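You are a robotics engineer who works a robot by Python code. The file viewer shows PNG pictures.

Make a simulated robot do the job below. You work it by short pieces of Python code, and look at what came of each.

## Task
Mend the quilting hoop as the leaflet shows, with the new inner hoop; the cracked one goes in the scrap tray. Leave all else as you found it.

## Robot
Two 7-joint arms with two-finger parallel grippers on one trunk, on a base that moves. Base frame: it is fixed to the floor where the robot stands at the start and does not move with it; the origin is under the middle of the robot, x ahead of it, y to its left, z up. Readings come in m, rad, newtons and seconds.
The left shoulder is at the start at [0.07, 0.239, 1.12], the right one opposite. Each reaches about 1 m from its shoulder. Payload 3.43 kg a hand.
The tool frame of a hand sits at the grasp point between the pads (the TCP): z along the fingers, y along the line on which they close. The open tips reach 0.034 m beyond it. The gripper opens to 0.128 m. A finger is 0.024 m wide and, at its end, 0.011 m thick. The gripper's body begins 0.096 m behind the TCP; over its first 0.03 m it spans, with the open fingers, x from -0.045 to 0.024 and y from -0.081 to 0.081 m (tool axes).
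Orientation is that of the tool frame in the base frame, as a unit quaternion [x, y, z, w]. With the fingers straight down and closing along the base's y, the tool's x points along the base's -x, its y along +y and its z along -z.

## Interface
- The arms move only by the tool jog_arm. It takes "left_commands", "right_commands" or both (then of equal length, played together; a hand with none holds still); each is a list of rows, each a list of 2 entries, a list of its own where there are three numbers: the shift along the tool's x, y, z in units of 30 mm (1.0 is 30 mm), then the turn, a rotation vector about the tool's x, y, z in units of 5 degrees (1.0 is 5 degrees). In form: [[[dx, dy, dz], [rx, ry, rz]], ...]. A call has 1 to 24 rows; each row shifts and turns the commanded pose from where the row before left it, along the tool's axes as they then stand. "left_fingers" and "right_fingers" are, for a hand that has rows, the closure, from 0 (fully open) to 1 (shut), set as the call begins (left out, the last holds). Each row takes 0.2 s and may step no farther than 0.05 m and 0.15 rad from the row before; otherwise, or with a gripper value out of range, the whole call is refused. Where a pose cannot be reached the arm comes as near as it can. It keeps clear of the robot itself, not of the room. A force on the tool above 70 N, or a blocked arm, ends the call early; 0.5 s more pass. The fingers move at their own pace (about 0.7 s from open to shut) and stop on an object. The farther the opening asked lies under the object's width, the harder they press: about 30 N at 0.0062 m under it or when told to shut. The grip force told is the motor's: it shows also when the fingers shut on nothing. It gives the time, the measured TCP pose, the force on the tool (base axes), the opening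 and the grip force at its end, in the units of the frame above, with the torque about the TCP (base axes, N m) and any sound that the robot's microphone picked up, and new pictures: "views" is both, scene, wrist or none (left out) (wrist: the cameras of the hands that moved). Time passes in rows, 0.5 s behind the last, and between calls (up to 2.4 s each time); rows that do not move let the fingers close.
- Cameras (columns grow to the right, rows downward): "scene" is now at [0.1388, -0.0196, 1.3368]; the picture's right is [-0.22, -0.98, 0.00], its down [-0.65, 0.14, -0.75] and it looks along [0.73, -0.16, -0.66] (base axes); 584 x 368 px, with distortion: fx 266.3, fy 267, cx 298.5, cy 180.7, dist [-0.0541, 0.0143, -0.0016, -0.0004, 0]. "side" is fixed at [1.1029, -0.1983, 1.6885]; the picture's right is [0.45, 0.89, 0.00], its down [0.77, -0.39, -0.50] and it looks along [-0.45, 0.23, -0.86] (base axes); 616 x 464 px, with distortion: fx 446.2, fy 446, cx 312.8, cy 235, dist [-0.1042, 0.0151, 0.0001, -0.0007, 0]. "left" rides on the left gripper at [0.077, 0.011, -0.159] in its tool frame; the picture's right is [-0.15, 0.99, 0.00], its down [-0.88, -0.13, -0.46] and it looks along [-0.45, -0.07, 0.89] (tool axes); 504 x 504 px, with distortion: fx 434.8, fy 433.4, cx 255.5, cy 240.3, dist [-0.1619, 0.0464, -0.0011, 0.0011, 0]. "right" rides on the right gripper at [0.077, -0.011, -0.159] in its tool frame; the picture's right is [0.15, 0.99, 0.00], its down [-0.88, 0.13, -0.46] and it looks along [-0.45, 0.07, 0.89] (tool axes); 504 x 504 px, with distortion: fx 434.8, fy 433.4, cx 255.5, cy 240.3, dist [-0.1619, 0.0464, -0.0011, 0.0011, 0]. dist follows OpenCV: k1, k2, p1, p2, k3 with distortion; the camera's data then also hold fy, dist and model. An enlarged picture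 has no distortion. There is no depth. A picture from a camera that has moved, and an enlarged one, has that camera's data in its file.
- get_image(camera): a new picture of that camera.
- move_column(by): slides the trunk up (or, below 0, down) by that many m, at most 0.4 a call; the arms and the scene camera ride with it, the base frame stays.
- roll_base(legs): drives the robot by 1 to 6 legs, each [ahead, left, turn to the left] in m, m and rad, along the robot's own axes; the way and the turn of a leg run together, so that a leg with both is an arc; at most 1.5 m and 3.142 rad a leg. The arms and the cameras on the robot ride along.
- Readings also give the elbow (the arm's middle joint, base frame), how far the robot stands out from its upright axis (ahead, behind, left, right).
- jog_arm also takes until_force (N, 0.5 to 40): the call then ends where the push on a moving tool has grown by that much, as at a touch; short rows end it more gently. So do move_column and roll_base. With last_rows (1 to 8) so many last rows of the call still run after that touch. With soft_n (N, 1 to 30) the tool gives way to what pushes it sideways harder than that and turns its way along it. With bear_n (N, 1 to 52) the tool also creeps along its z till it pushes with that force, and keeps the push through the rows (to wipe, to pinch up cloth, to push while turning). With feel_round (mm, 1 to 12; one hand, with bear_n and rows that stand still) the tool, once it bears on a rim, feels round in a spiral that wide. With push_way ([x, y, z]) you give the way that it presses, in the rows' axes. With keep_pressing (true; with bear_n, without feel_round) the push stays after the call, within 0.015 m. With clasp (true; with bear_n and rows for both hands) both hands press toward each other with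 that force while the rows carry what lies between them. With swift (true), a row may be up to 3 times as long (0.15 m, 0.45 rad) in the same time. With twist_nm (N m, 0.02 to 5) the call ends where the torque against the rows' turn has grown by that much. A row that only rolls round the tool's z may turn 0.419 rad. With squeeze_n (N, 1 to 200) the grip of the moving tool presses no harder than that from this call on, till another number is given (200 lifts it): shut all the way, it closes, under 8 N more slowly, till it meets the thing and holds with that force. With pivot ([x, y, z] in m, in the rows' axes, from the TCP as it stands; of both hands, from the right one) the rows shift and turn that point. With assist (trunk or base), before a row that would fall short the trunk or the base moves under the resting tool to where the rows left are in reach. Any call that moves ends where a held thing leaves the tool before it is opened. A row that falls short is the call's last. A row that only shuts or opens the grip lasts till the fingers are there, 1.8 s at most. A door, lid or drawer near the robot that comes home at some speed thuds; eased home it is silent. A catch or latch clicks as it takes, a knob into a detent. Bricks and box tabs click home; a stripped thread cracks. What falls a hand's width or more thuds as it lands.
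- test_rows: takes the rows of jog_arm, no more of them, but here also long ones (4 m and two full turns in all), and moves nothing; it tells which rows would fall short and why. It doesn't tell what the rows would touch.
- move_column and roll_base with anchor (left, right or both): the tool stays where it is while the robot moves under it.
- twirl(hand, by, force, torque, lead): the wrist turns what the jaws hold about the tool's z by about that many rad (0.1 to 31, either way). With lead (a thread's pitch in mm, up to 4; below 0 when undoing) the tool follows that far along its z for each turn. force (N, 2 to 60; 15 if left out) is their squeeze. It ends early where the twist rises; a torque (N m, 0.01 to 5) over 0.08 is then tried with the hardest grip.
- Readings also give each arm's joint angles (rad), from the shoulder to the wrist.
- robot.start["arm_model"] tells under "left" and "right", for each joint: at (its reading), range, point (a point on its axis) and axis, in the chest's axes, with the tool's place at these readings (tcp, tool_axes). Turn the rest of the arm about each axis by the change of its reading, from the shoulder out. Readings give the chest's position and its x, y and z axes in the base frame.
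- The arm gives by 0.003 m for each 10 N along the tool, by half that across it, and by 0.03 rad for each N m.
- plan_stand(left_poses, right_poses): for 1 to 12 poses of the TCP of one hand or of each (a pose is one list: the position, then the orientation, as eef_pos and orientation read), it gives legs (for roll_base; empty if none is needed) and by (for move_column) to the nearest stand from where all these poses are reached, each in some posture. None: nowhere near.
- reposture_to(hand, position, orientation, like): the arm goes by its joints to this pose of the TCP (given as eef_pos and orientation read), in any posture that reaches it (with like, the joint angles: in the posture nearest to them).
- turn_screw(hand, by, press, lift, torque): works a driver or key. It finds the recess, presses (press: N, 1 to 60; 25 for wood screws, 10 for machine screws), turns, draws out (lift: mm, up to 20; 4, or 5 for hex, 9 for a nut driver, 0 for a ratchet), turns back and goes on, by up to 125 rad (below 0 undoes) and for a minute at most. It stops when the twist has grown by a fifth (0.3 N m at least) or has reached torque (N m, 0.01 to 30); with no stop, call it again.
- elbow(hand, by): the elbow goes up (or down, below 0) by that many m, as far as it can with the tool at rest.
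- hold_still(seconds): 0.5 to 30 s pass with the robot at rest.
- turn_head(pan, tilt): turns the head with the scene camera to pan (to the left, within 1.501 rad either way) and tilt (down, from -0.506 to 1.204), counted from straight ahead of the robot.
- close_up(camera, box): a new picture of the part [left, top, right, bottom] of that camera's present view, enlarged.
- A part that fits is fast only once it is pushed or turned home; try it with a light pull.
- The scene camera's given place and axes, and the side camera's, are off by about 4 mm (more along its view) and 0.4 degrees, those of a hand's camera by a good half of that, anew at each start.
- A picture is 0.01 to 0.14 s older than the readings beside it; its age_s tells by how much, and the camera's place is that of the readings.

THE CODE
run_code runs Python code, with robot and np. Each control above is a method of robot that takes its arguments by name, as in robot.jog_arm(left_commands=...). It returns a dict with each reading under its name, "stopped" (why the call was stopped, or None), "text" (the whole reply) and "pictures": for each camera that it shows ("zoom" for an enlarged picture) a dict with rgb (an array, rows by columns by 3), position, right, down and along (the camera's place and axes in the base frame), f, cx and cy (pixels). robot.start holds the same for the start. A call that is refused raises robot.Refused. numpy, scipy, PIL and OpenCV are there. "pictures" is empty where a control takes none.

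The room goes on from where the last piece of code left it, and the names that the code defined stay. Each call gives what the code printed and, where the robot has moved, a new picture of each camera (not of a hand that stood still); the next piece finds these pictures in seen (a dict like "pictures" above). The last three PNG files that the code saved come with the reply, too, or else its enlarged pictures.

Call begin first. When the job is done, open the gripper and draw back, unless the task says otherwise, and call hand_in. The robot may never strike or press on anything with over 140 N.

Request:
begin()

```text
The code runs in /workdir/runs/start0.
time_s: 0.0
left_eef_pos: [0.6994, 0.1567, 0.9693]
left_orientation: [0.0, 1.0, 0.001, -0.001]
left_force: [0.1, -0.8, -0.2]
left_ft_torque: [-0.02, 0.03, 0.01]
left_gripper_width: 0.128
left_gripper_force: 0.0
left_joint angles: [1.407, 0.384, -1.012, 1.368, 1.295, -2.014, 0.878]
left_elbow: [0.4773, 0.3733, 1.0721]
right_eef_pos: [0.4306, -0.2952, 1.0088]
right_orientation: [0.001, 1.0, 0.0, -0.001]
right_force: [0.1, 0.0, 0.0]
right_ft_torque: [0.0, 0.02, -0.02]
right_gripper_width: 0.128
right_gripper_force: 0.1
right_joint angles: [1.405, 0.979, -0.922, 2.297, -1.29, 2.009, -1.792]
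right_elbow: [0.3313, -0.5822, 1.097]
trunk travel left (down, up): [-0.6, 0.34]
robot x, y, heading: [-0.0029, 0.0021, 0.004]
stands out: [0.758, 0.299, 0.461, 0.662]
chest position: [0.0038, -0.0013, 1.1197]
chest axes: [[1.0, 0.0, -0.0043], [0.0, 1.0, 0.0008], [0.0043, -0.0008, 1.0]]
head pan, tilt: [-0.22, 0.721]
at 0 s; pictures: scene, right, left, side
```

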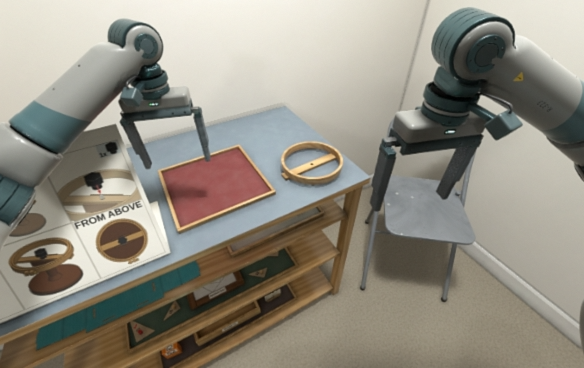

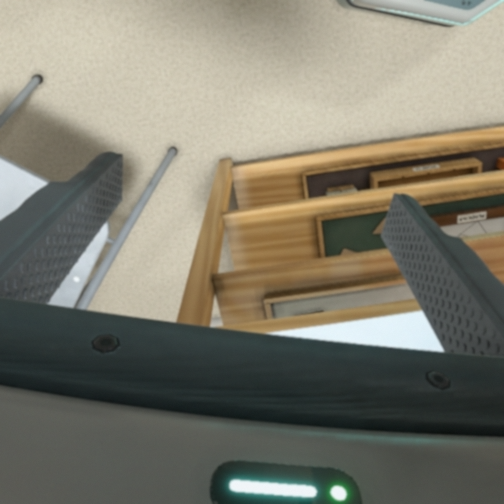

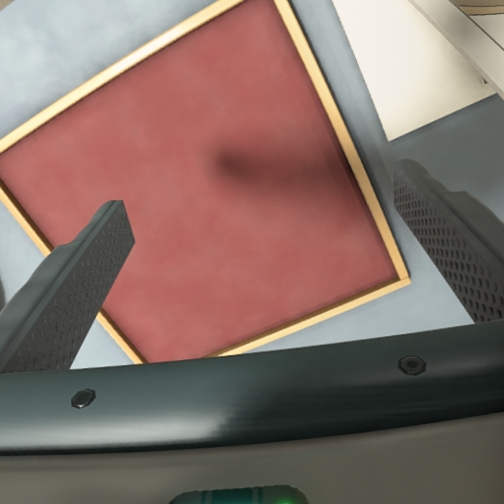

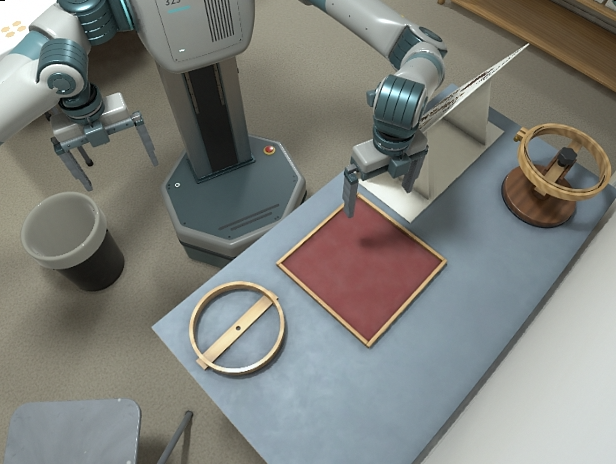

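```python
import numpy as np
from PIL import Image
print(robot.start.keys())
print(robot.start['arm_model'])
r=robot.close_up(camera='side', box=[480,105,616,240])
Image.fromarray(r['pictures']['zoom']['rgb']).save('a.png')
r=robot.close_up(camera='side', box=[175,265,305,390])
Image.fromarray(r['pictures']['zoom']['rgb']).save('b.png')
r=robot.close_up(camera='scene', box=[0,115,190,320])
Image.fromarray(r['pictures']['zoom']['rgb']).save('c.png')
print(r['text'])
```

```text
dict_keys(['stopped', 'text', 'time_s', 'left_eef_pos', 'left_orientation', 'left_force', 'left_ft_torque', 'left_gripper_width', 'left_gripper_force', 'left_joint angles', 'left_elbow', 'right_eef_pos', 'right_orientation', 'right_force', 'right_ft_torque', 'right_gripper_width', 'right_gripper_force', 'right_joint angles', 'right_elbow', 'trunk travel left (down, up)', 'robot x, y, heading', 'stands out', 'chest position', 'chest axes', 'head pan, tilt', 'pictures', 'arm_model'])
{'left': {'at': [1.40691, 0.3831, -1.01212, 1.36799, 1.29503, -2.01463, 0.87825], 'range': [[-1.15192, 2.96706], [-0.40143, 2.56563], [-2.56563, 2.56563], [0.03491, 2.51327], [-2.86234, 2.86234], [-2.00713, 2.00713], [-3.00197, 3.00197]], 'point': [[0.0652, 0.1642, 0.0005], [0.0652, 0.2404, 0.0004], [0.1829, 0.2884, -0.0185], [0.4705, 0.3748, -0.0474], [0.5589, 0.3171, -0.0085], [0.6902, 0.1581, 0.0909], [0.6906, 0.158, 0.0359]], 'axis': [[0.0, -1.0, 0.0008], [0.159, 0.0008, 0.9873], [-0.9157, -0.3737, 0.1478], [0.0608, -0.4924, -0.8683], [-0.5735, 0.6947, -0.4341], [-0.7695, -0.6386, -0.0054], [-0.0075, 0.0006, 1.0]], 'slides': [False, False, False, False, False, False, False], 'tcp': [0.6919, 0.1579, -0.1451], 'tool_axes': [[-1.0, -0.0001, -0.0075], [-0.0001, 1.0, -0.0006], [0.0075, -0.0006, -1.0]]}, 'right': {'at': [1.40464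, 0.97948, -0.92241, 2.29703, -1.29015, 2.00905, -1.79245], 'range': [[-1.15192, 2.96706], [-0.40143, 2.56563], [-2.56563, 2.56563], [0.03491, 2.51327], [-2.86234, 2.86234], [-2.00713, 2.00713], [-3.00197, 3.00197]], 'point': [[0.0652, -0.1624, 0.0008], [0.0652, -0.2385, 0.0008], [0.1359, -0.3452, -0.0106], [0.3254, -0.5797, -0.0214], [0.3761, -0.4951, 0.0328], [0.421, -0.2928, 0.13], [0.4214, -0.2929, 0.075]], 'axis': [[0.0, -1.0, 0.0008], [-0.1612, -0.0008, -0.9869], [0.5501, -0.8303, -0.0891], [-0.3664, -0.3359, 0.8677], [0.1958, 0.8838, 0.4249], [-0.9755, 0.2197, -0.0076], [0.0076, -0.0011, -1.0]], 'slides': [False, False, False, False, False, False, False], 'tcp': [0.4227, -0.2931, -0.106], 'tool_axes': [[-1.0, -0.0001, -0.0076], [-0.0001, 1.0, -0.0011], [0.0076, -0.0011, -1.0]]}}
1.73 times; it has an f, cx and cy of its own
at 0 s; pictures: a.png, b.png, c.png
```

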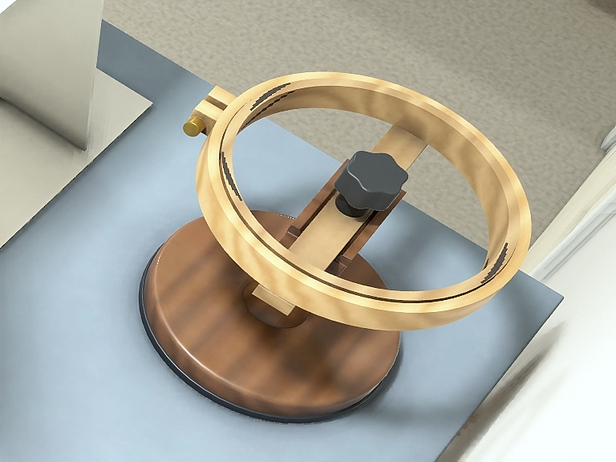

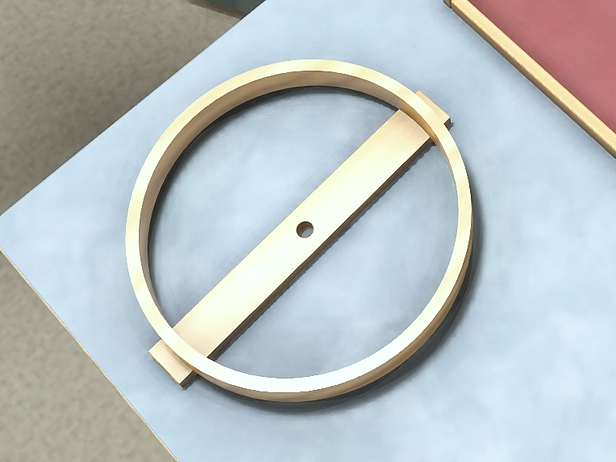

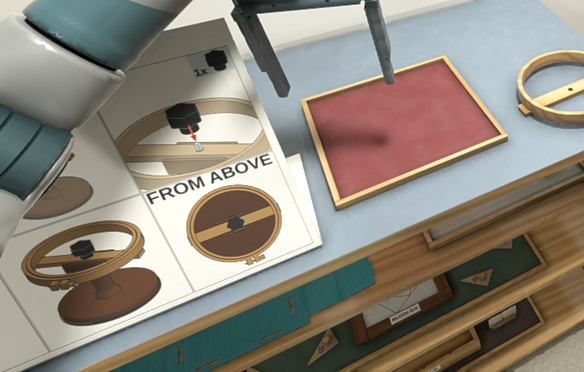

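```python
import cv2
from scipy.spatial.transform import Rotation as R
def save(p,name,scale=1):
    im=Image.fromarray(p['rgb'] if isinstance(p,dict) else p)
    if scale!=1: im=im.resize((int(im.width*scale),int(im.height*scale)),Image.LANCZOS)
    im.save(name)
r=robot.turn_head(pan=0.6,tilt=0.6)
print(r['text'])
print({k:v for k,v in r['pictures']['scene'].items() if k!='rgb'})
save(r['pictures']['scene'],'a.png',1.5)
r=robot.turn_head(pan=1.3,tilt=0.8)
save(r['pictures']['scene'],'b.png',1.5)
r=robot.turn_head(pan=0.5,tilt=0.6)
```

```text
time_s: 1.6
left_eef_pos: [0.6997, 0.1565, 0.9692]
left_orientation: [0.0, 1.0, 0.001, -0.001]
left_force: [-0.3, -0.1, 0.1]
left_ft_torque: [0.01, -0.01, -0.03]
left_gripper_width: 0.128
left_gripper_force: 0.1
left_joint angles: [1.407, 0.382, -1.012, 1.365, 1.295, -2.016, 0.878]
left_elbow: [0.4774, 0.3704, 1.071]
right_eef_pos: [0.4308, -0.2951, 1.0086]
right_orientation: [0.001, 1.0, 0.001, -0.001]
right_force: [-0.1, 0.8, 0.1]
right_ft_torque: [0.0, 0.01, -0.01]
right_gripper_width: 0.128
right_gripper_force: 0.1
right_joint angles: [1.403, 0.979, -0.922, 2.295, -1.29, 2.009, -1.794]
right_elbow: [0.3313, -0.5822, 1.097]
trunk travel left (down, up): [-0.6, 0.34]
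robot x, y, heading: [-0.0029, 0.0021, 0.004]
stands out: [0.759, 0.299, 0.46, 0.662]
chest position: [0.0038, -0.0013, 1.1197]
chest axes: [[1.0, 0.0, -0.0043], [0.0, 1.0, 0.0008], [0.0043, -0.0008, 1.0]]
head pan, tilt: [0.599, 0.602]
{'position': array([0.1296, 0.0493, 1.3473]), 'right': array([ 0.5636, -0.826 , -0.0031]), 'down': array([-0.4712, -0.3184, -0.8226]), 'along': array([ 0.6785,  0.465 , -0.5687]), 'f': 266.3, 'cx': 298.5, 'cy': 180.7, 'fy': 267.0, 'dist': array([-0.0541,  0.0143, -0.0016, -0.0004,  0.    ]), 'model': 'radial', 'age_s': 0.026}
at 5 s; pictures: scene, side, a.png, b.png
```

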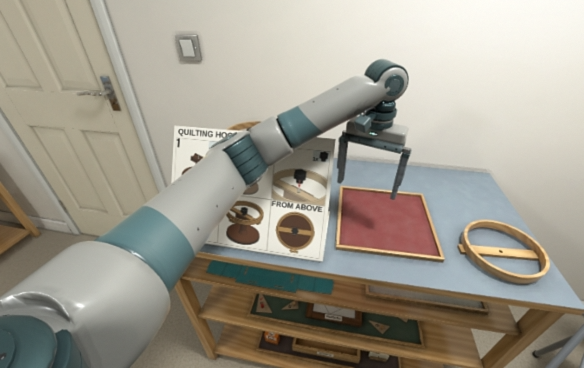

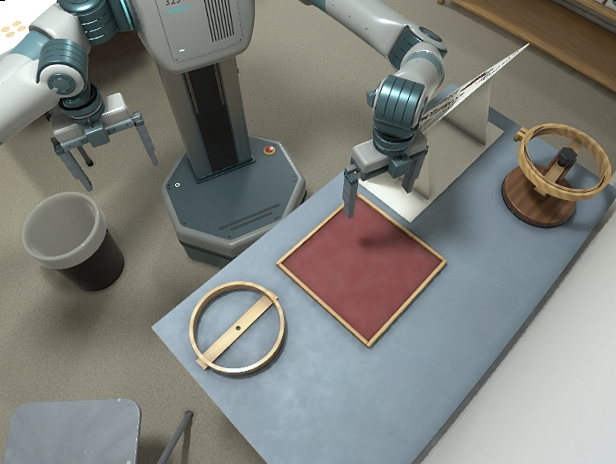

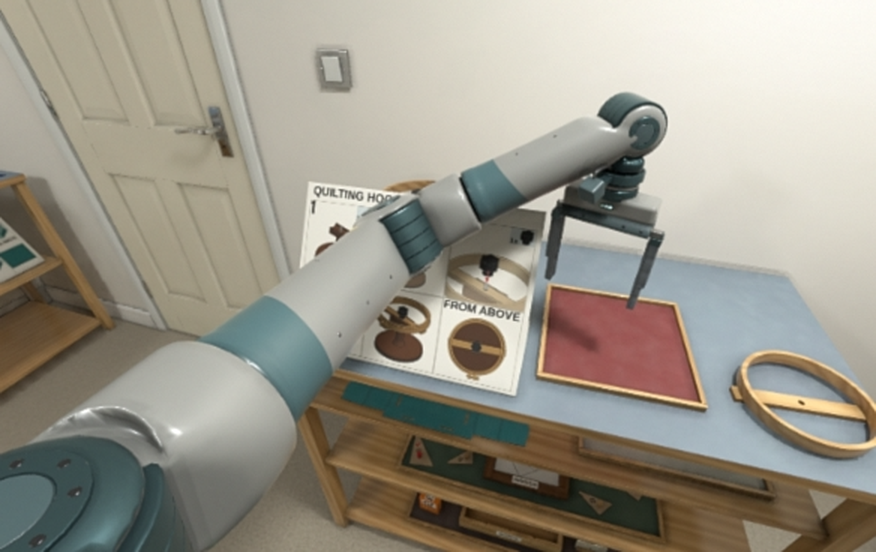

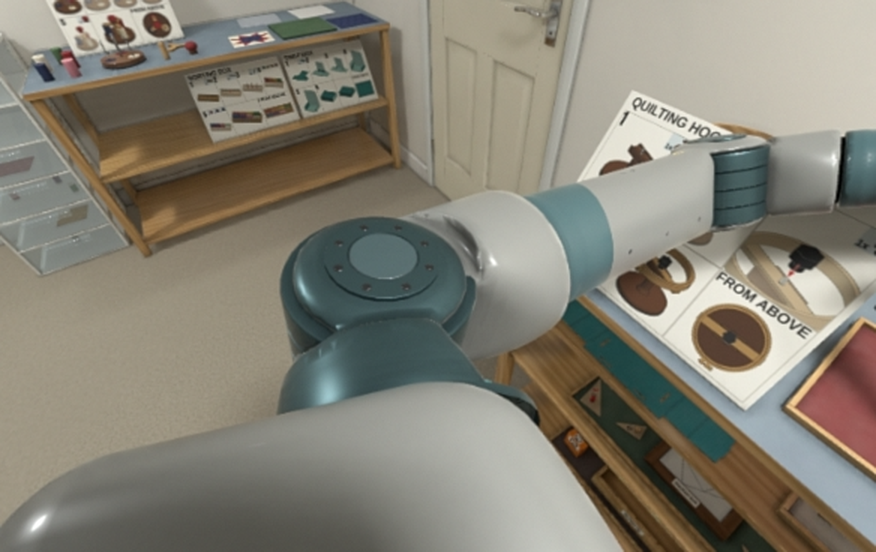

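```python
def ray(p,u,v):
    fx=p['f']; fy=p.get('fy',fx)
    K=np.array([[fx,0,p['cx']],[0,fy,p['cy']],[0,0,1.]])
    d=np.array(p.get('dist',np.zeros(5)),float)
    xy=cv2.undistortPointsIter(np.array([[[u,v]]],float),K,d,None,None,(cv2.TERM_CRITERIA_COUNT|cv2.TERM_CRITERIA_EPS,100,1e-10))[0,0]
    w=xy[0]*np.array(p['right'])+xy[1]*np.array(p['down'])+np.array(p['along'])
    return np.array(p['position'],float),w/np.linalg.norm(w)
def onz(p,u,v,z):
    o,d=ray(p,u,v); return o+d*(z-o[2])/d[2]
def tri(obs):
    A=np.zeros((3,3));b=np.zeros(3);rs=[]
    for p,u,v in obs:
        o,d=ray(p,u,v);M=np.eye(3)-np.outer(d,d);A+=M;b+=M@o;rs.append((o,M))
    x=np.linalg.solve(A,b)
    return x,[float(np.linalg.norm(M@(x-o))) for o,M in rs]
def proj(p,X):
    X=np.atleast_2d(np.array(X,float))-np.array(p['position'])
    c=np.stack([X@np.array(p['right']),X@np.array(p['down']),X@np.array(p['along'])],1)
    fx=p['f']; fy=p.get('fy',fx)
    K=np.array([[fx,0,p['cx']],[0,fy,p['cy']],[0,0,1.]])
    d=np.array(p.get('dist',np.zeros(5)),float)
    uv,_=cv2.projectPoints(c,np.zeros(3),np.zeros(3),K,d)
    return uv[:,0,:]
np.set_printoptions(precision=4,suppress=True)
S=seen['side']; C=seen['scene']; S0=robot.start['pictures']['side']; C0=robot.start['pictures']['scene']
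for name,a,b in [('tray fr',(277,264),(443,261)),('tray br',(370,347),(426,193)),('tray bl',(447,262),(341,187)),('leaf top left',(529,44),(174,126)),('tray fl',(360,193),(337,248))]:
    print(name,tri([(S,*a),(C,*b)]))
print('table corner',tri([(S0,152,327),(C0,371,177)]))
print('hoop hole',tri([(S0,238,328),(C0,311,163.5)]))
```

```text
tray fr (array([ 0.678 , -0.0724,  0.8103]), [8.109042242487874e-05, 8.109042242489789e-05])
tray br (array([0.9331, 0.0084, 0.8265]), [0.004154894026285198, 0.004154894026285241])
tray bl (array([0.8448, 0.2648, 0.8154]), [0.0014150323940320746, 0.001415032394032095])
leaf top left (array([0.5488, 0.6374, 1.069 ]), [0.0053447546894605244, 0.005344754689460504])
tray fl (array([0.5944, 0.182 , 0.8107]), [0.0028438796078381107, 0.002843879607838099])
table corner (array([ 0.6916, -0.3677,  0.8061]), [0.002533913377256051, 0.002533913377256062])
hoop hole (array([ 0.779 , -0.2036,  0.8201]), [0.0008611501277312338, 0.0008611501277313009])
at 5 s; pictures: none, as the robot has not moved
```

```python
for n,uv in dict(front_right=(152,327),front_left=(490,106),back_left=(607,182),back_mid=(420,464),stand_base=(539,196),leafbase_bl=(504,131),leafbase_br=(411,222),leaf_fr=(364,184)).items():
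    print(n,onz(S0,*uv,0.80))
for z in (0.9,0.95,1.0): print(z,onz(S0,568,156,z))
print('bin',onz(S0,65,228,0.35),onz(S0,98,265,0))
print('chair',onz(S0,140,405,0.45),onz(S0,190,413,0))
def st():
    return robot.hold_still(seconds=0.5)
def pose(r,h): return np.array(r[h+'_eef_pos']),R.from_quat(r[h+'_orientation'])
def rows_to(p0,R0,p1,R1,step=0.03,astep=0.12,n=None):
    dv=(R0.inv()*R1).as_rotvec()
    if n is None: n=int(max(1,np.ceil(np.linalg.norm(p1-p0)/step),np.ceil(np.linalg.norm(dv)/astep)))
    rows=[]
    for i in range(n):
        Ri=R0*R.from_rotvec(dv*i/n)
        rows.append([list(map(float,Ri.inv().apply((p1-p0)/n)/0.03)),list(map(float,dv/n/np.radians(5)))])
    return rows
r=st()
p,Rl=pose(r,'left')
print(robot.test_rows(left_commands=rows_to(p,Rl,np.array([0.35,0.25,1.0]),Rl))['text'])
```

```text
front_right [ 0.6898 -0.3664  0.8   ]
front_left [0.4888 0.6776 0.8   ]
back_left [0.8444 0.7919 0.8   ]
back_mid [ 1.1612 -0.0087  0.8   ]
stand_base [0.7957 0.5899 0.8   ]
leafbase_bl [0.583 0.651 0.8  ]
leafbase_br [0.7144 0.256  0.8   ]
leaf_fr [0.5686 0.2122 0.8   ]
0.9 [0.7727 0.6484 0.9   ]
0.95 [0.7937 0.5947 0.95  ]
1.0 [0.8146 0.541  1.    ]
bin [-0.0201 -0.6363  0.35  ] [-0.0552 -0.6521 -0.    ]
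chair [ 0.7249 -0.5293  0.45  ] [ 0.694  -0.4904  0.    ]
left hand would fall short: row 13 (row 13: joint 4 at its end (1 is at the shoulder); short by 0.01 m and 0.0 rad; the last pose is in reach with the trunk moved by -0.05 m; with assist the robot looks for a place from which the rows are in reach)
at 5 s; pictures: scene, side
```

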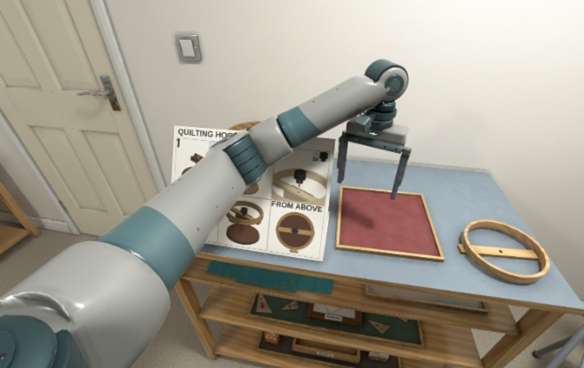

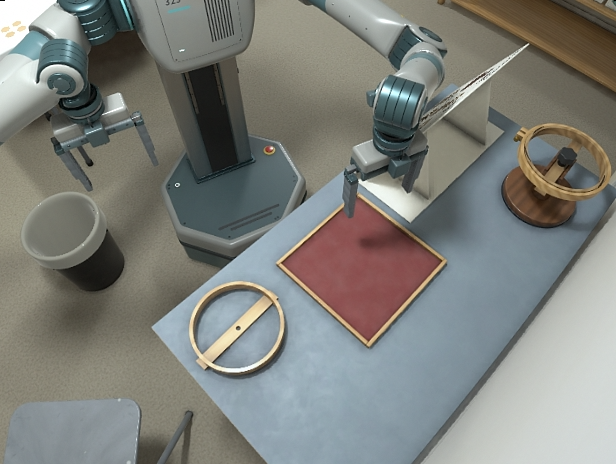

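```python
r=robot.move_column(by=0.2)
print(r['text'])
p,Rl=pose(r,'left')
for tgt in ([0.35,0.45,1.2],[0.25,0.6,1.2],[0.42,0.1,1.17]):
    print(tgt,robot.test_rows(left_commands=rows_to(p,Rl,np.array(tgt),Rl,step=0.04))['text'])
```

```text
time_s: 8.2
left_eef_pos: [0.7009, 0.1567, 1.1687]
left_orientation: [0.0, 1.0, 0.001, -0.001]
left_force: [-0.7, 0.7, -1.0]
left_ft_torque: [0.01, 0.01, -0.04]
left_gripper_width: 0.128
left_gripper_force: 0.0
left_joint angles: [1.405, 0.382, -1.011, 1.37, 1.293, -2.016, 0.88]
left_elbow: [0.4738, 0.3768, 1.2702]
right_eef_pos: [0.434, -0.2954, 1.208]
right_orientation: [0.001, 1.0, 0.001, -0.001]
right_force: [0.5, 0.4, 0.1]
right_ft_torque: [-0.02, -0.02, 0.0]
right_gripper_width: 0.128
right_gripper_force: 0.0
right_joint angles: [1.401, 0.979, -0.922, 2.297, -1.29, 2.009, -1.792]
right_elbow: [0.3291, -0.5812, 1.2952]
trunk travel left (down, up): [-0.8, 0.14]
robot x, y, heading: [-0.0029, 0.0021, 0.004]
stands out: [0.759, 0.299, 0.461, 0.662]
chest position: [0.0063, -0.0019, 1.3201]
chest axes: [[1.0, 0.0, -0.0045], [0.0, 1.0, 0.0008], [0.0045, -0.0008, 1.0]]
head pan, tilt: [0.499, 0.6]
[0.35, 0.45, 1.2] every row is in reach
[0.25, 0.6, 1.2] every row is in reach
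[0.42, 0.1, 1.17] every row is in reach
at 8 s; pictures: scene, right, left, side
```

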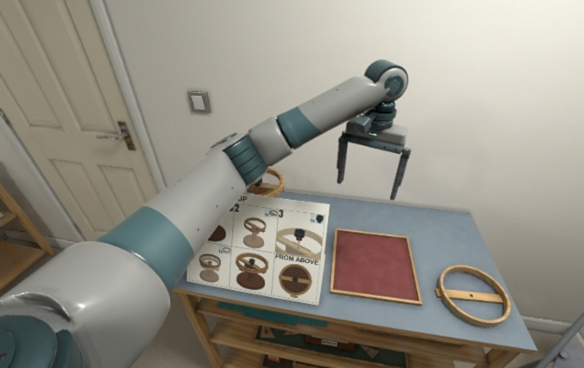

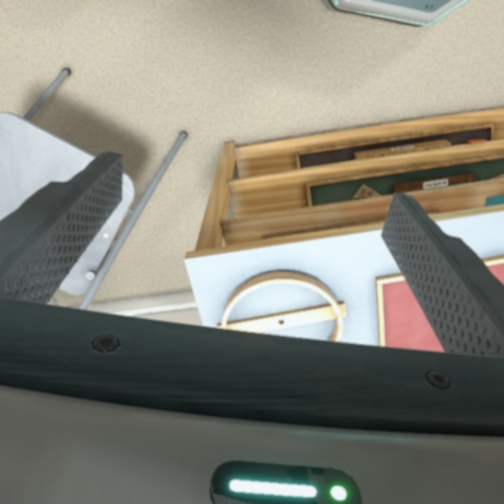

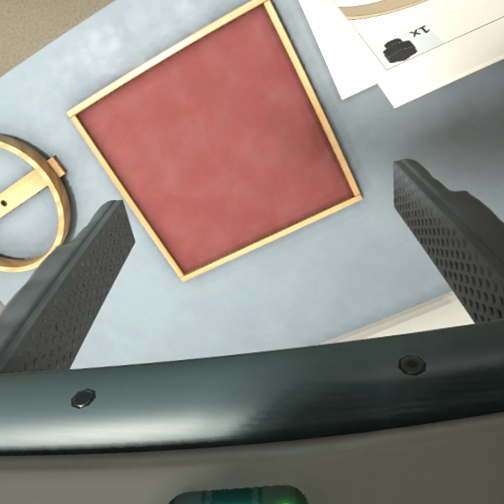

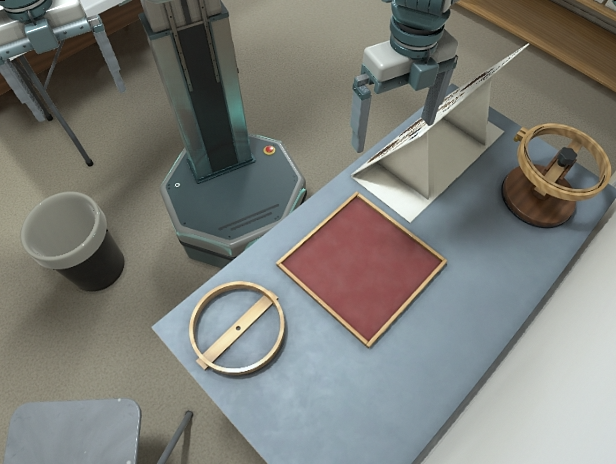

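```python
last={}
def upd(r):
    global last
    last=r; return r
def brief(r,h):
    print(h,'pos',np.array(r[h+'_eef_pos']),'q',np.array(r[h+'_orientation']),'F',r[h+'_force'],'T',r[h+'_ft_torque'],'w',r[h+'_gripper_width'],'gf',r[h+'_gripper_force'],'stopped:',r['stopped'])
def goto(h,p1,R1=None,step=0.03,astep=0.12,n=None,**kw):
    global last
    p0,R0=pose(last,h)
    if R1 is None: R1=R0
    rows=rows_to(p0,R0,np.array(p1,float),R1,step,astep,n)
    while rows:
        r=robot.jog_arm(**{h+'_commands':rows[:24]},**kw); rows=rows[24:]
        last=r
        if r['stopped']: break
    brief(r,h)
    return r
upd(r)
r=goto('left',[0.25,0.62,1.22])
print(r['text'])
r=robot.turn_head(pan=0.7,tilt=0.8); upd(r)
save(r['pictures']['scene'],'a.png',1.5)
```

```text
left pos [0.2477 0.6211 1.2178] q [ 0.     1.     0.    -0.001] F [-0.9, 0.9, -0.4] T [-0.02, -0.01, -0.03] w 0.128 gf 0.1 stopped: None
time_s: 13.8
left_eef_pos: [0.2477, 0.6211, 1.2178]
left_orientation: [0.0, 1.0, 0.0, -0.001]
left_force: [-0.9, 0.9, -0.4]
left_ft_torque: [-0.02, -0.01, -0.03]
left_gripper_width: 0.128
left_gripper_force: 0.1
left_joint angles: [1.363, 2.016, -1.058, 2.115, 1.819, -1.799, 0.152]
left_elbow: [-0.0825, 0.6382, 1.3684]
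right_eef_pos: [0.432, -0.2933, 1.2097]
right_orientation: [0.001, 1.0, 0.0, -0.001]
right_force: [-0.8, -0.5, -0.8]
right_ft_torque: [0.02, 0.02, -0.01]
right_gripper_width: 0.128
right_gripper_force: 0.0
right_joint angles: [1.395, 0.979, -0.923, 2.292, -1.3, 2.007, -1.799]
right_elbow: [0.327, -0.583, 1.2973]
left joints allow a turn about the tool's z of: [3.142, -2.967]
trunk travel left (down, up): [-0.8, 0.14]
robot x, y, heading: [-0.0029, 0.0021, 0.004]
stands out: [0.48, 0.299, 0.713, 0.66]
chest position: [0.004, 0.0011, 1.3215]
chest axes: [[1.0, 0.0001, -0.0019], [-0.0001, 1.0, -0.0008], [0.0019, 0.0008, 1.0]]
head pan, tilt: [0.499, 0.6]
at 15 s; pictures: scene, left, side, a.png
```

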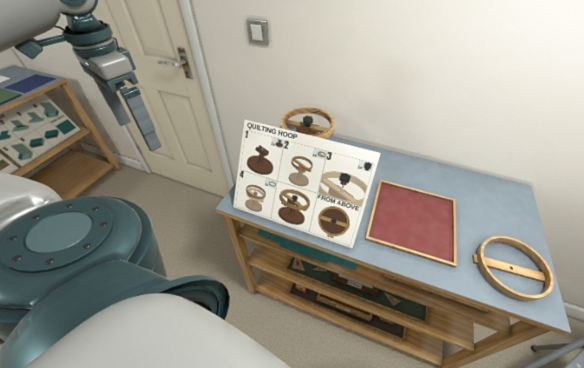

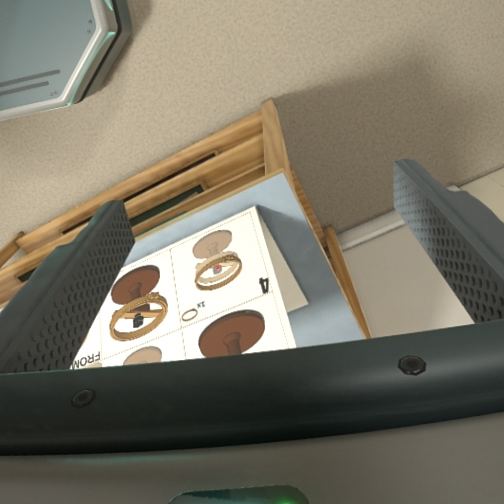

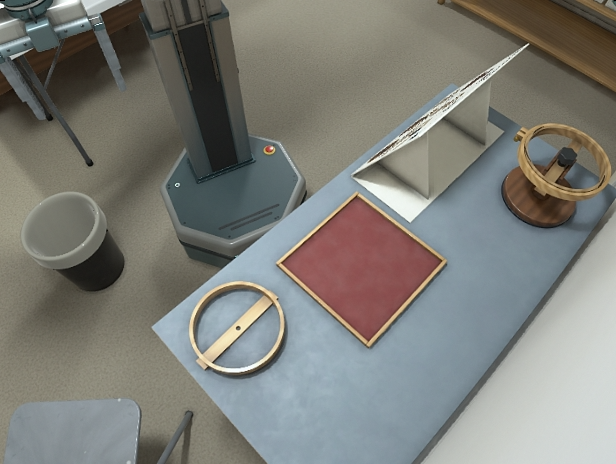

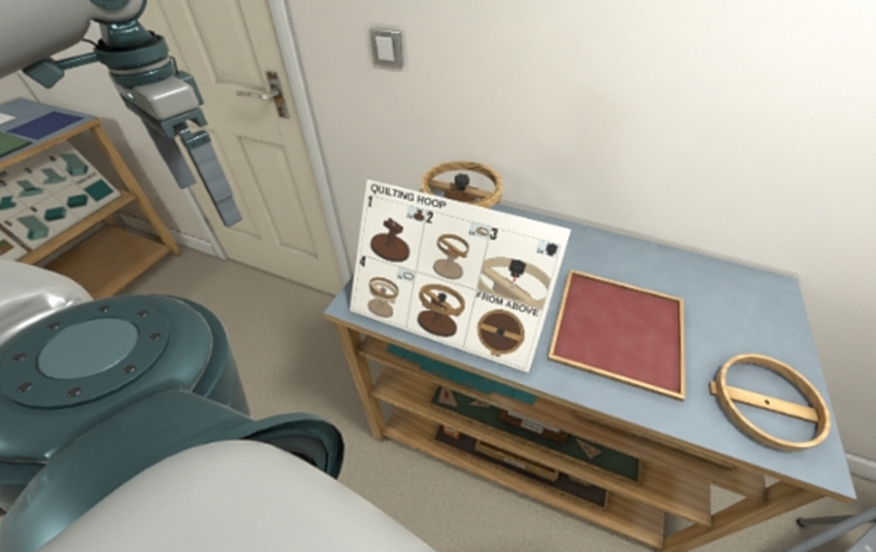

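```python
def zoom(cam,box,name=None,scale=1):
    r=robot.close_up(camera=cam,box=[float(b) for b in box]); p=r['pictures']['zoom']
    if name: save(p,name,scale)
    return p
zoom('scene',[232,115,332,180],'a.png',2)
zoom('scene',[285,130,385,210],'b.png',2)
zoom('scene',[228,165,365,250],'c.png',2)
```

```text
at 15 s; pictures: a.png, b.png, c.png
```

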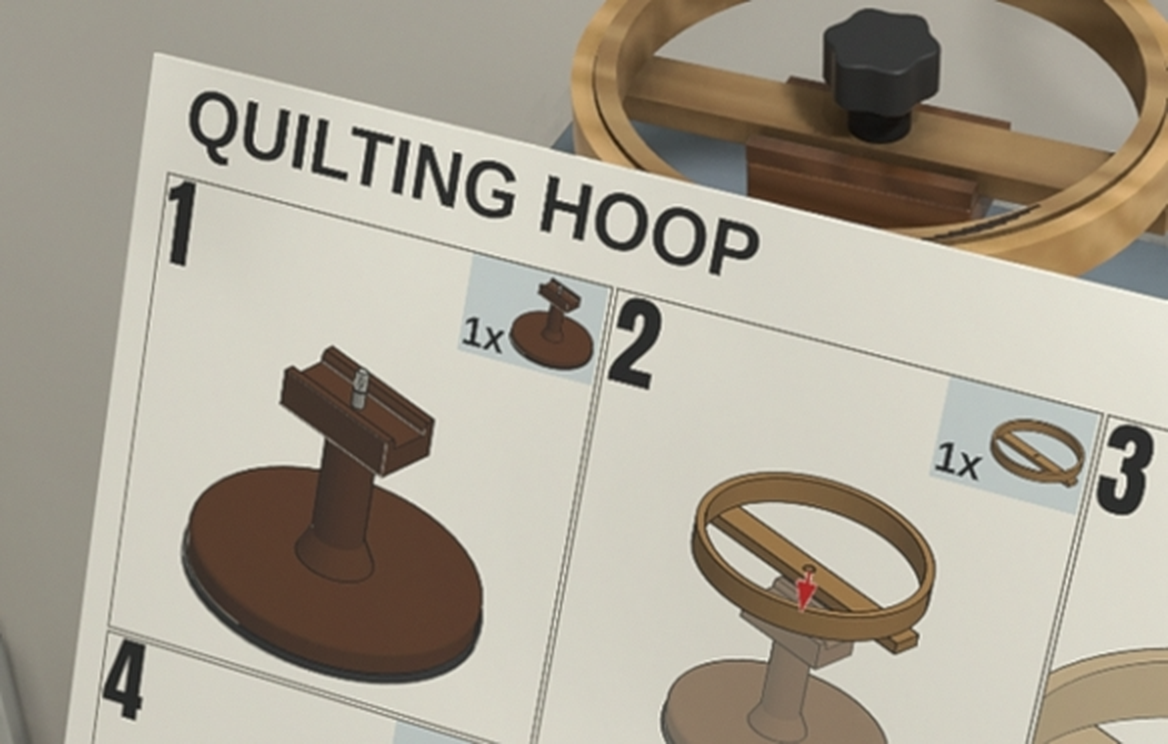

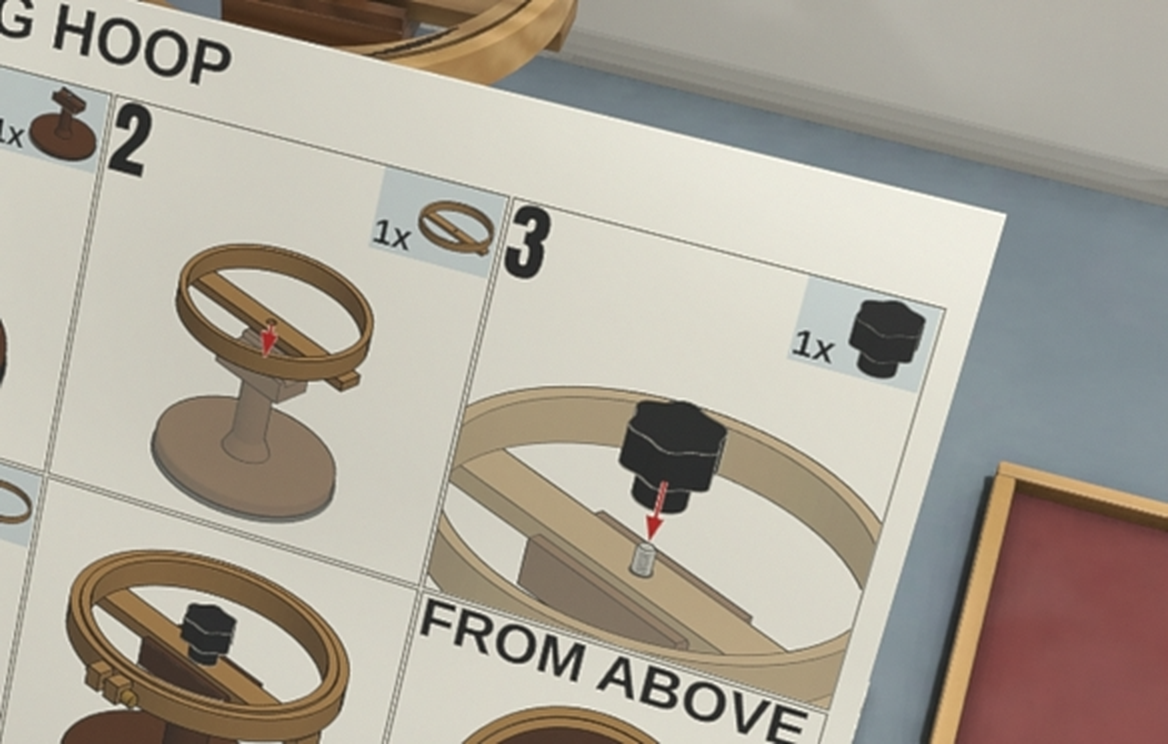

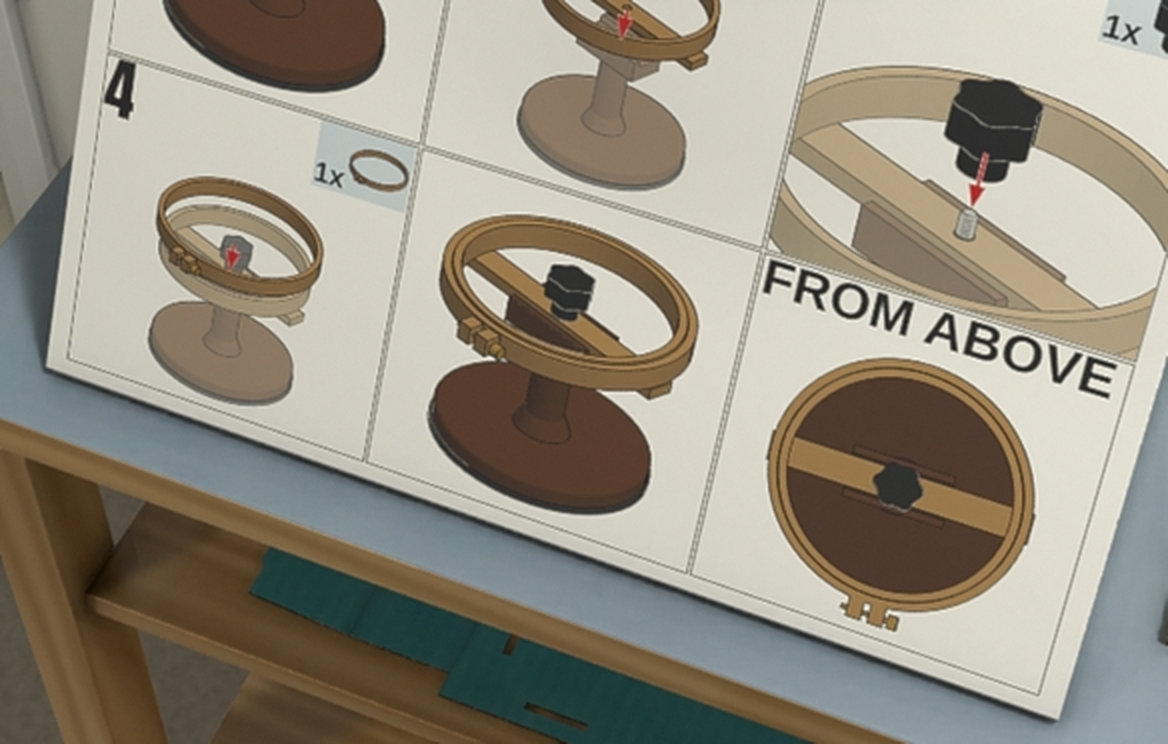

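```python
S=seen['side']; C=seen['scene']
fl=onz(S,451,85,0.80); fr=onz(S,152,327,0.80); print(fl,fr)
v=(fl-fr)/np.linalg.norm(fl-fr); print(v,np.arctan2(-v[0],v[1]))
zs=zoom('side',[500,105,616,240],'a.png',2)
zc=zoom('scene',[270,95,345,145],'b.png',2)
zt=zoom('scene',[350,165,480,275],'c.png',2)
print({k:v for k,v in zs.items() if k!='rgb'},zs['rgb'].shape,zc['rgb'].shape)
```

```text
[0.3686 0.6267 0.8   ] [ 0.6898 -0.3664  0.8   ]
[-0.3077  0.9515  0.    ] 0.3127943957489044
{'position': array([ 1.1029, -0.1983,  1.6885]), 'right': array([0.4494, 0.8933, 0.    ]), 'down': array([ 0.7726, -0.3886, -0.5021]), 'along': array([-0.4485,  0.2256, -0.8648]), 'f': 1435.7, 'cx': -480.5, 'cy': 445.1, 'age_s': 0.033} (462, 616, 3) (372, 584, 3)
at 15 s; pictures: a.png, b.png, c.png
```

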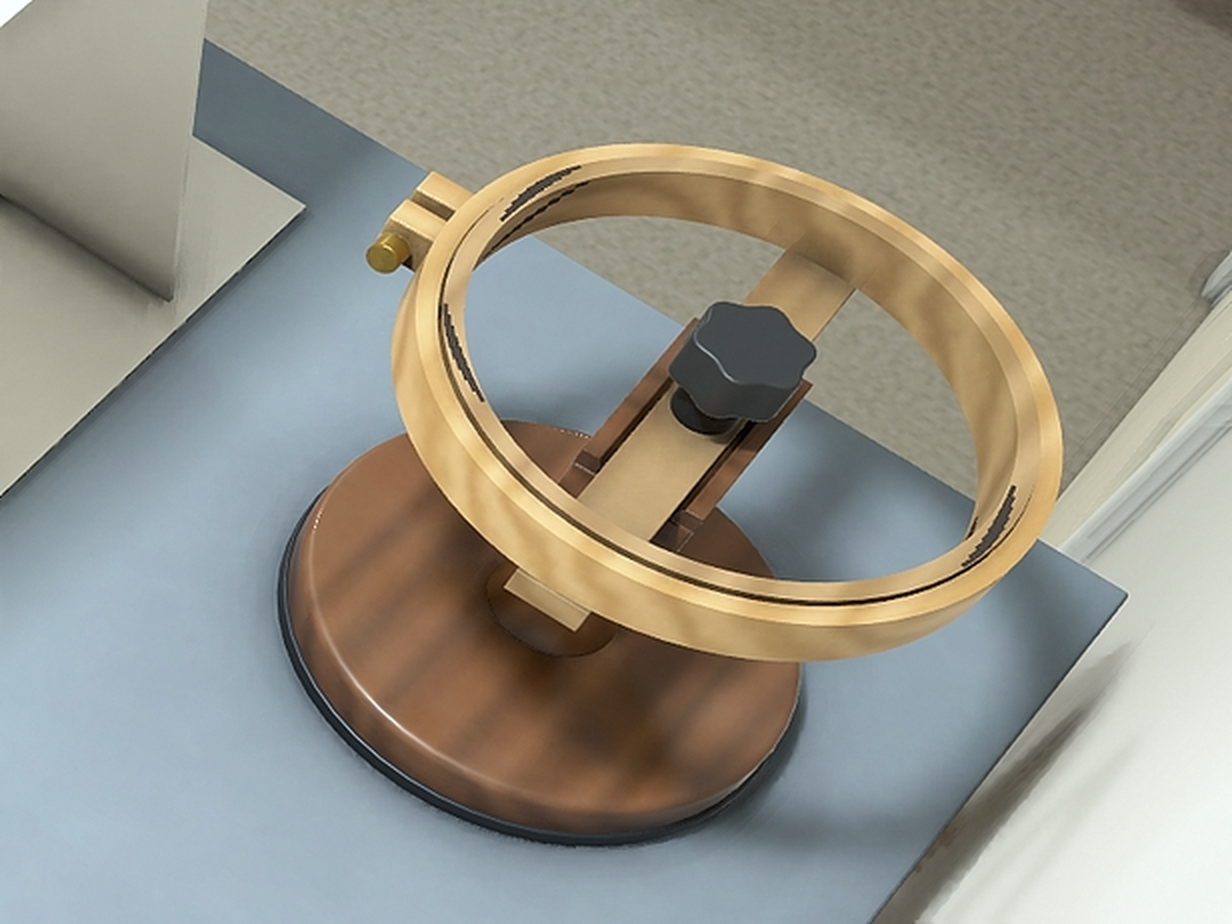

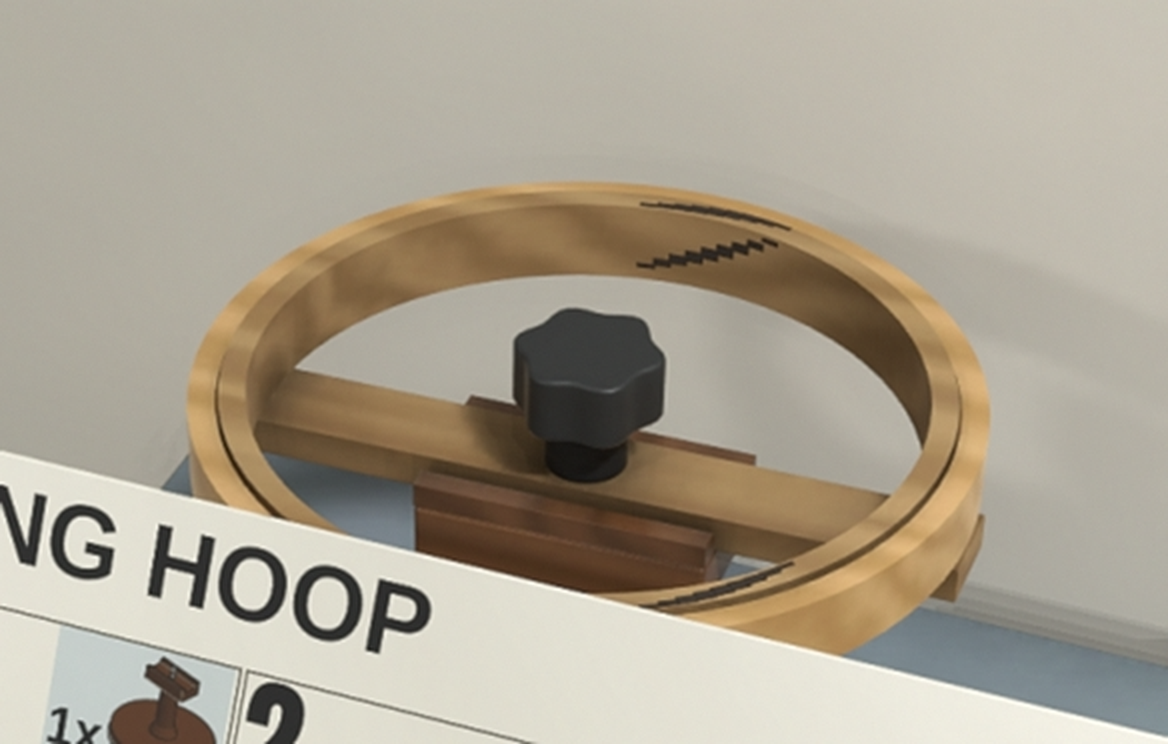

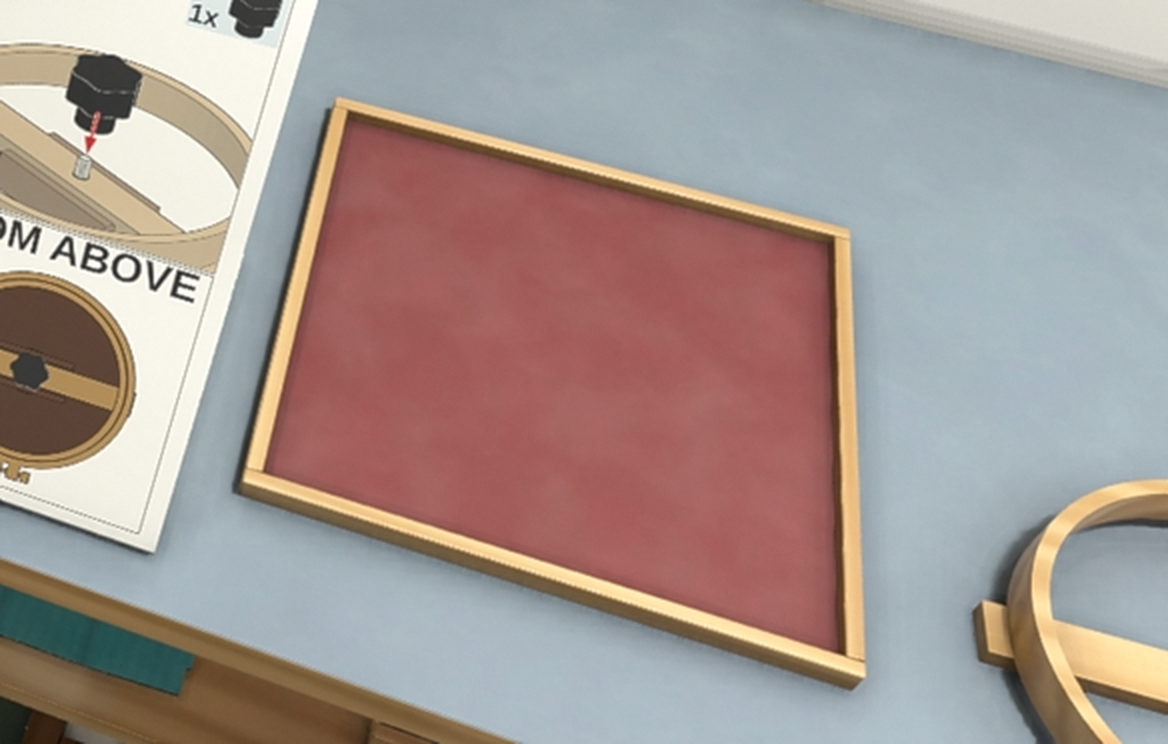

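```python
TH=0.3128
U=np.array([np.cos(TH),np.sin(TH),0]); V=np.array([-np.sin(TH),np.cos(TH),0]); Z=np.array([0,0,1.])
def T(x): return np.array([x@U,x@V,x[2]])
def W(u,v,z): return u*U+v*V+z*Z
k,e=tri([(zs,757/2,345/2),(zc,590/2,350/2)]); print('knob top',k,e,T(k))
k2,e=tri([(zs,500/2,218/2),(zc,655/2,607/2)]); print(k2,e)
k2,e=tri([(zs,1013/2,487/2),(zc,642/2,203/2)]); print('crack',k2,e,T(k2))
k2,e=tri([(zs,963/2,567/2),(zc,789/2,229/2)]); print('crack',k2,e,T(k2))
k2,e=tri([(zs,484/2,402/2),(zc,793/2,564/2)]); print('crack',k2,e,T(k2))
for n,uv in dict(fl=(451,85),fr=(152,327),back=(420,464),back2=(600,205),leafbase_bl=(504,131),leafbase_br=(411,222),leaf_fr=(352,176),tray1=(277,264),tray2=(447,262),newhoop=(238,328)).items():
    print(n,T(onz(S,*uv,0.80)))
print('bl',T(onz(zs,1128/2,597/2,0.8)))
print('leaf top',T(tri([(S,529,44),(C,245,120)])[0]),T(tri([(S,428,124),(C,381,152)])[0]),tri([(S,428,124),(C,381,152)])[1])
```

```text
knob top [0.7993 0.5812 0.9751] [0.004360649600781103, 0.004360649600781042] [0.9393 0.307  0.9751]
[0.7278 0.5139 0.9835] [0.01072614475256416, 0.010726144752564271]
crack [0.876  0.6239 0.9651] [0.005134350872407618, 0.005134350872407586] [1.0255 0.324  0.9651]
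crack [0.8922 0.5863 0.9645] [0.004918022521634619, 0.004918022521634623] [1.0293 0.2833 0.9645]
crack [0.7729 0.4966 0.9633] [0.0038654776395408027, 0.003865477639540585] [0.8883 0.2347 0.9633]
fl [0.5436 0.4828 0.8   ]
fr [ 0.5436 -0.5609  0.8   ]
back [ 1.1021 -0.3656  0.8   ]
back2 [1.0669 0.4101 0.8   ]
leafbase_bl [0.755 0.44  0.8  ]
leafbase_br [0.7585 0.0238 0.8   ]
leaf_fr [0.5686 0.024  0.8   ]
tray1 [ 0.6184 -0.2746  0.8   ]
tray2 [ 0.883  -0.0004  0.8   ]
newhoop [ 0.6709 -0.432   0.8   ]
bl [1.0876 0.4903 0.8   ]
leaf top [0.7197 0.4359 1.0689] [0.7182 0.0258 1.0854] [0.009518912595120348, 0.009518912595120155]
at 15 s; pictures: none, as the robot has not moved
```

```python
x,y,th=last['robot x, y, heading']
tgt=W(0.185,0.08,0)
d=tgt[:2]-np.array([x,y]); d=np.array([np.cos(th)*d[0]+np.sin(th)*d[1],-np.sin(th)*d[0]+np.cos(th)*d[1]])
a=TH-th
d2=np.array([np.cos(a)*d[0]+np.sin(a)*d[1],-np.sin(a)*d[0]+np.cos(a)*d[1]])
r=robot.roll_base(legs=[[0,0,float(a)],[float(d2[0]),float(d2[1]),0]]); upd(r)
print(r['text'])
r=robot.turn_head(pan=0.1,tilt=0.8); upd(r)
```

```text
time_s: 18.3
left_eef_pos: [0.2014, 0.7988, 1.2189]
left_orientation: [-0.154, 0.988, -0.001, -0.001]
left_force: [0.2, -0.2, -0.3]
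left_ft_torque: [0.03, 0.03, 0.03]
left_gripper_width: 0.128
left_gripper_force: 0.1
left_joint angles: [1.363, 2.016, -1.058, 2.117, 1.82, -1.799, 0.154]
left_elbow: [-0.1165, 0.716, 1.3689]
right_eef_pos: [0.6542, -0.0162, 1.2087]
right_orientation: [-0.155, 0.988, 0.0, 0.0]
right_force: [-0.4, 0.5, 0.4]
right_ft_torque: [-0.01, -0.02, 0.02]
right_gripper_width: 0.128
right_gripper_force: 0.1
right_joint angles: [1.395, 0.979, -0.923, 2.293, -1.3, 2.007, -1.799]
right_elbow: [0.6494, -0.3225, 1.2983]
trunk travel left (down, up): [-0.803, 0.137]
robot x, y, heading: [0.159, 0.1308, 0.309]
stands out: [0.479, 0.299, 0.712, 0.66]
chest position: [0.1574, 0.1323, 1.3228]
chest axes: [[0.9522, 0.3054, -0.0012], [-0.3054, 0.9522, -0.0005], [0.001, 0.0008, 1.0]]
head pan, tilt: [0.7, 0.799]
at 20 s; pictures: scene, right, left, side
```

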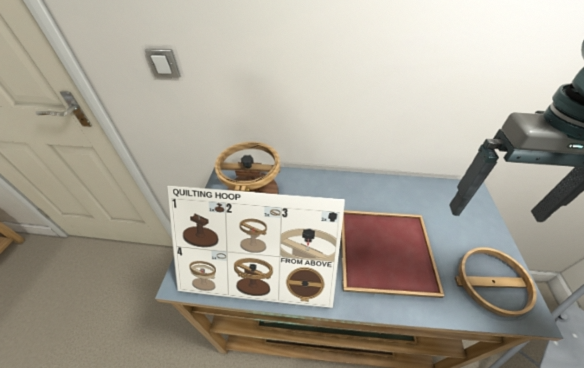

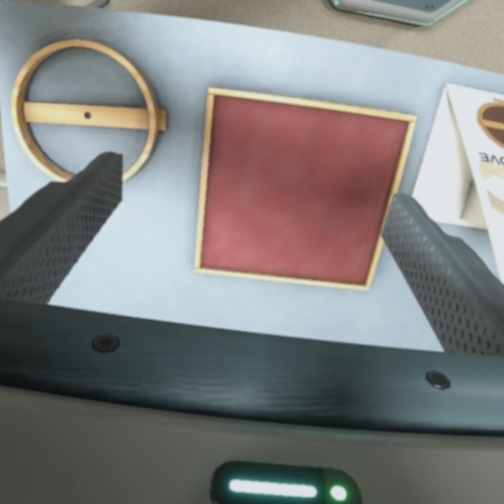

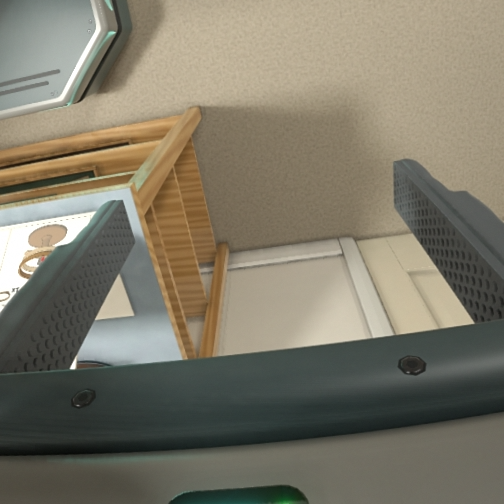

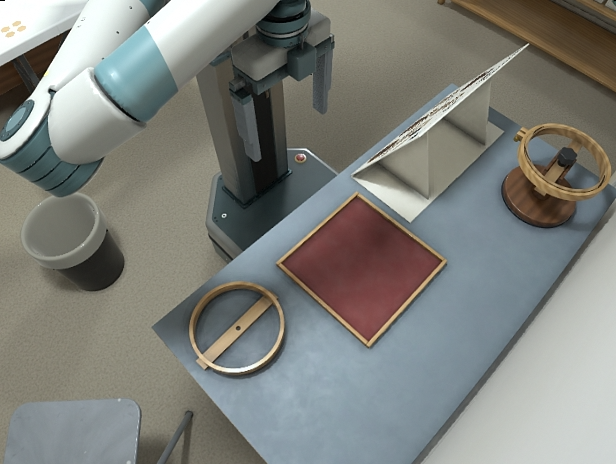

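```python
def Rd(yaw=0): return R.from_euler('z',TH+yaw)*R.from_quat([0,1,0,0])
def test(h,p1,R1,step=0.04):
    p0,R0=pose(last,h)
    return robot.test_rows(**{h+'_commands':rows_to(p0,R0,np.array(p1,float),R1,n=20)})['text']
print(test('left',W(0.86,0.307,1.2),Rd()))
r=goto('left',W(0.86,0.307,1.2),Rd())
print(r['left_elbow'],T(np.array(r['left_elbow'])),r['left_joint angles'])
```

```text
every row is in reach
left pos [0.7253 0.5584 1.2009] q [-0.154  0.988  0.    -0.001] F [0.3, 0.1, -0.2] T [0.0, -0.04, 0.02] w 0.128 gf 0.1 stopped: None
[0.4247, 0.7097, 1.3694] [0.6225 0.5446 1.3694] [1.688, 0.63, -1.445, 1.497, 1.649, -1.772, 0.881]
at 25 s; pictures: scene, left, side
```

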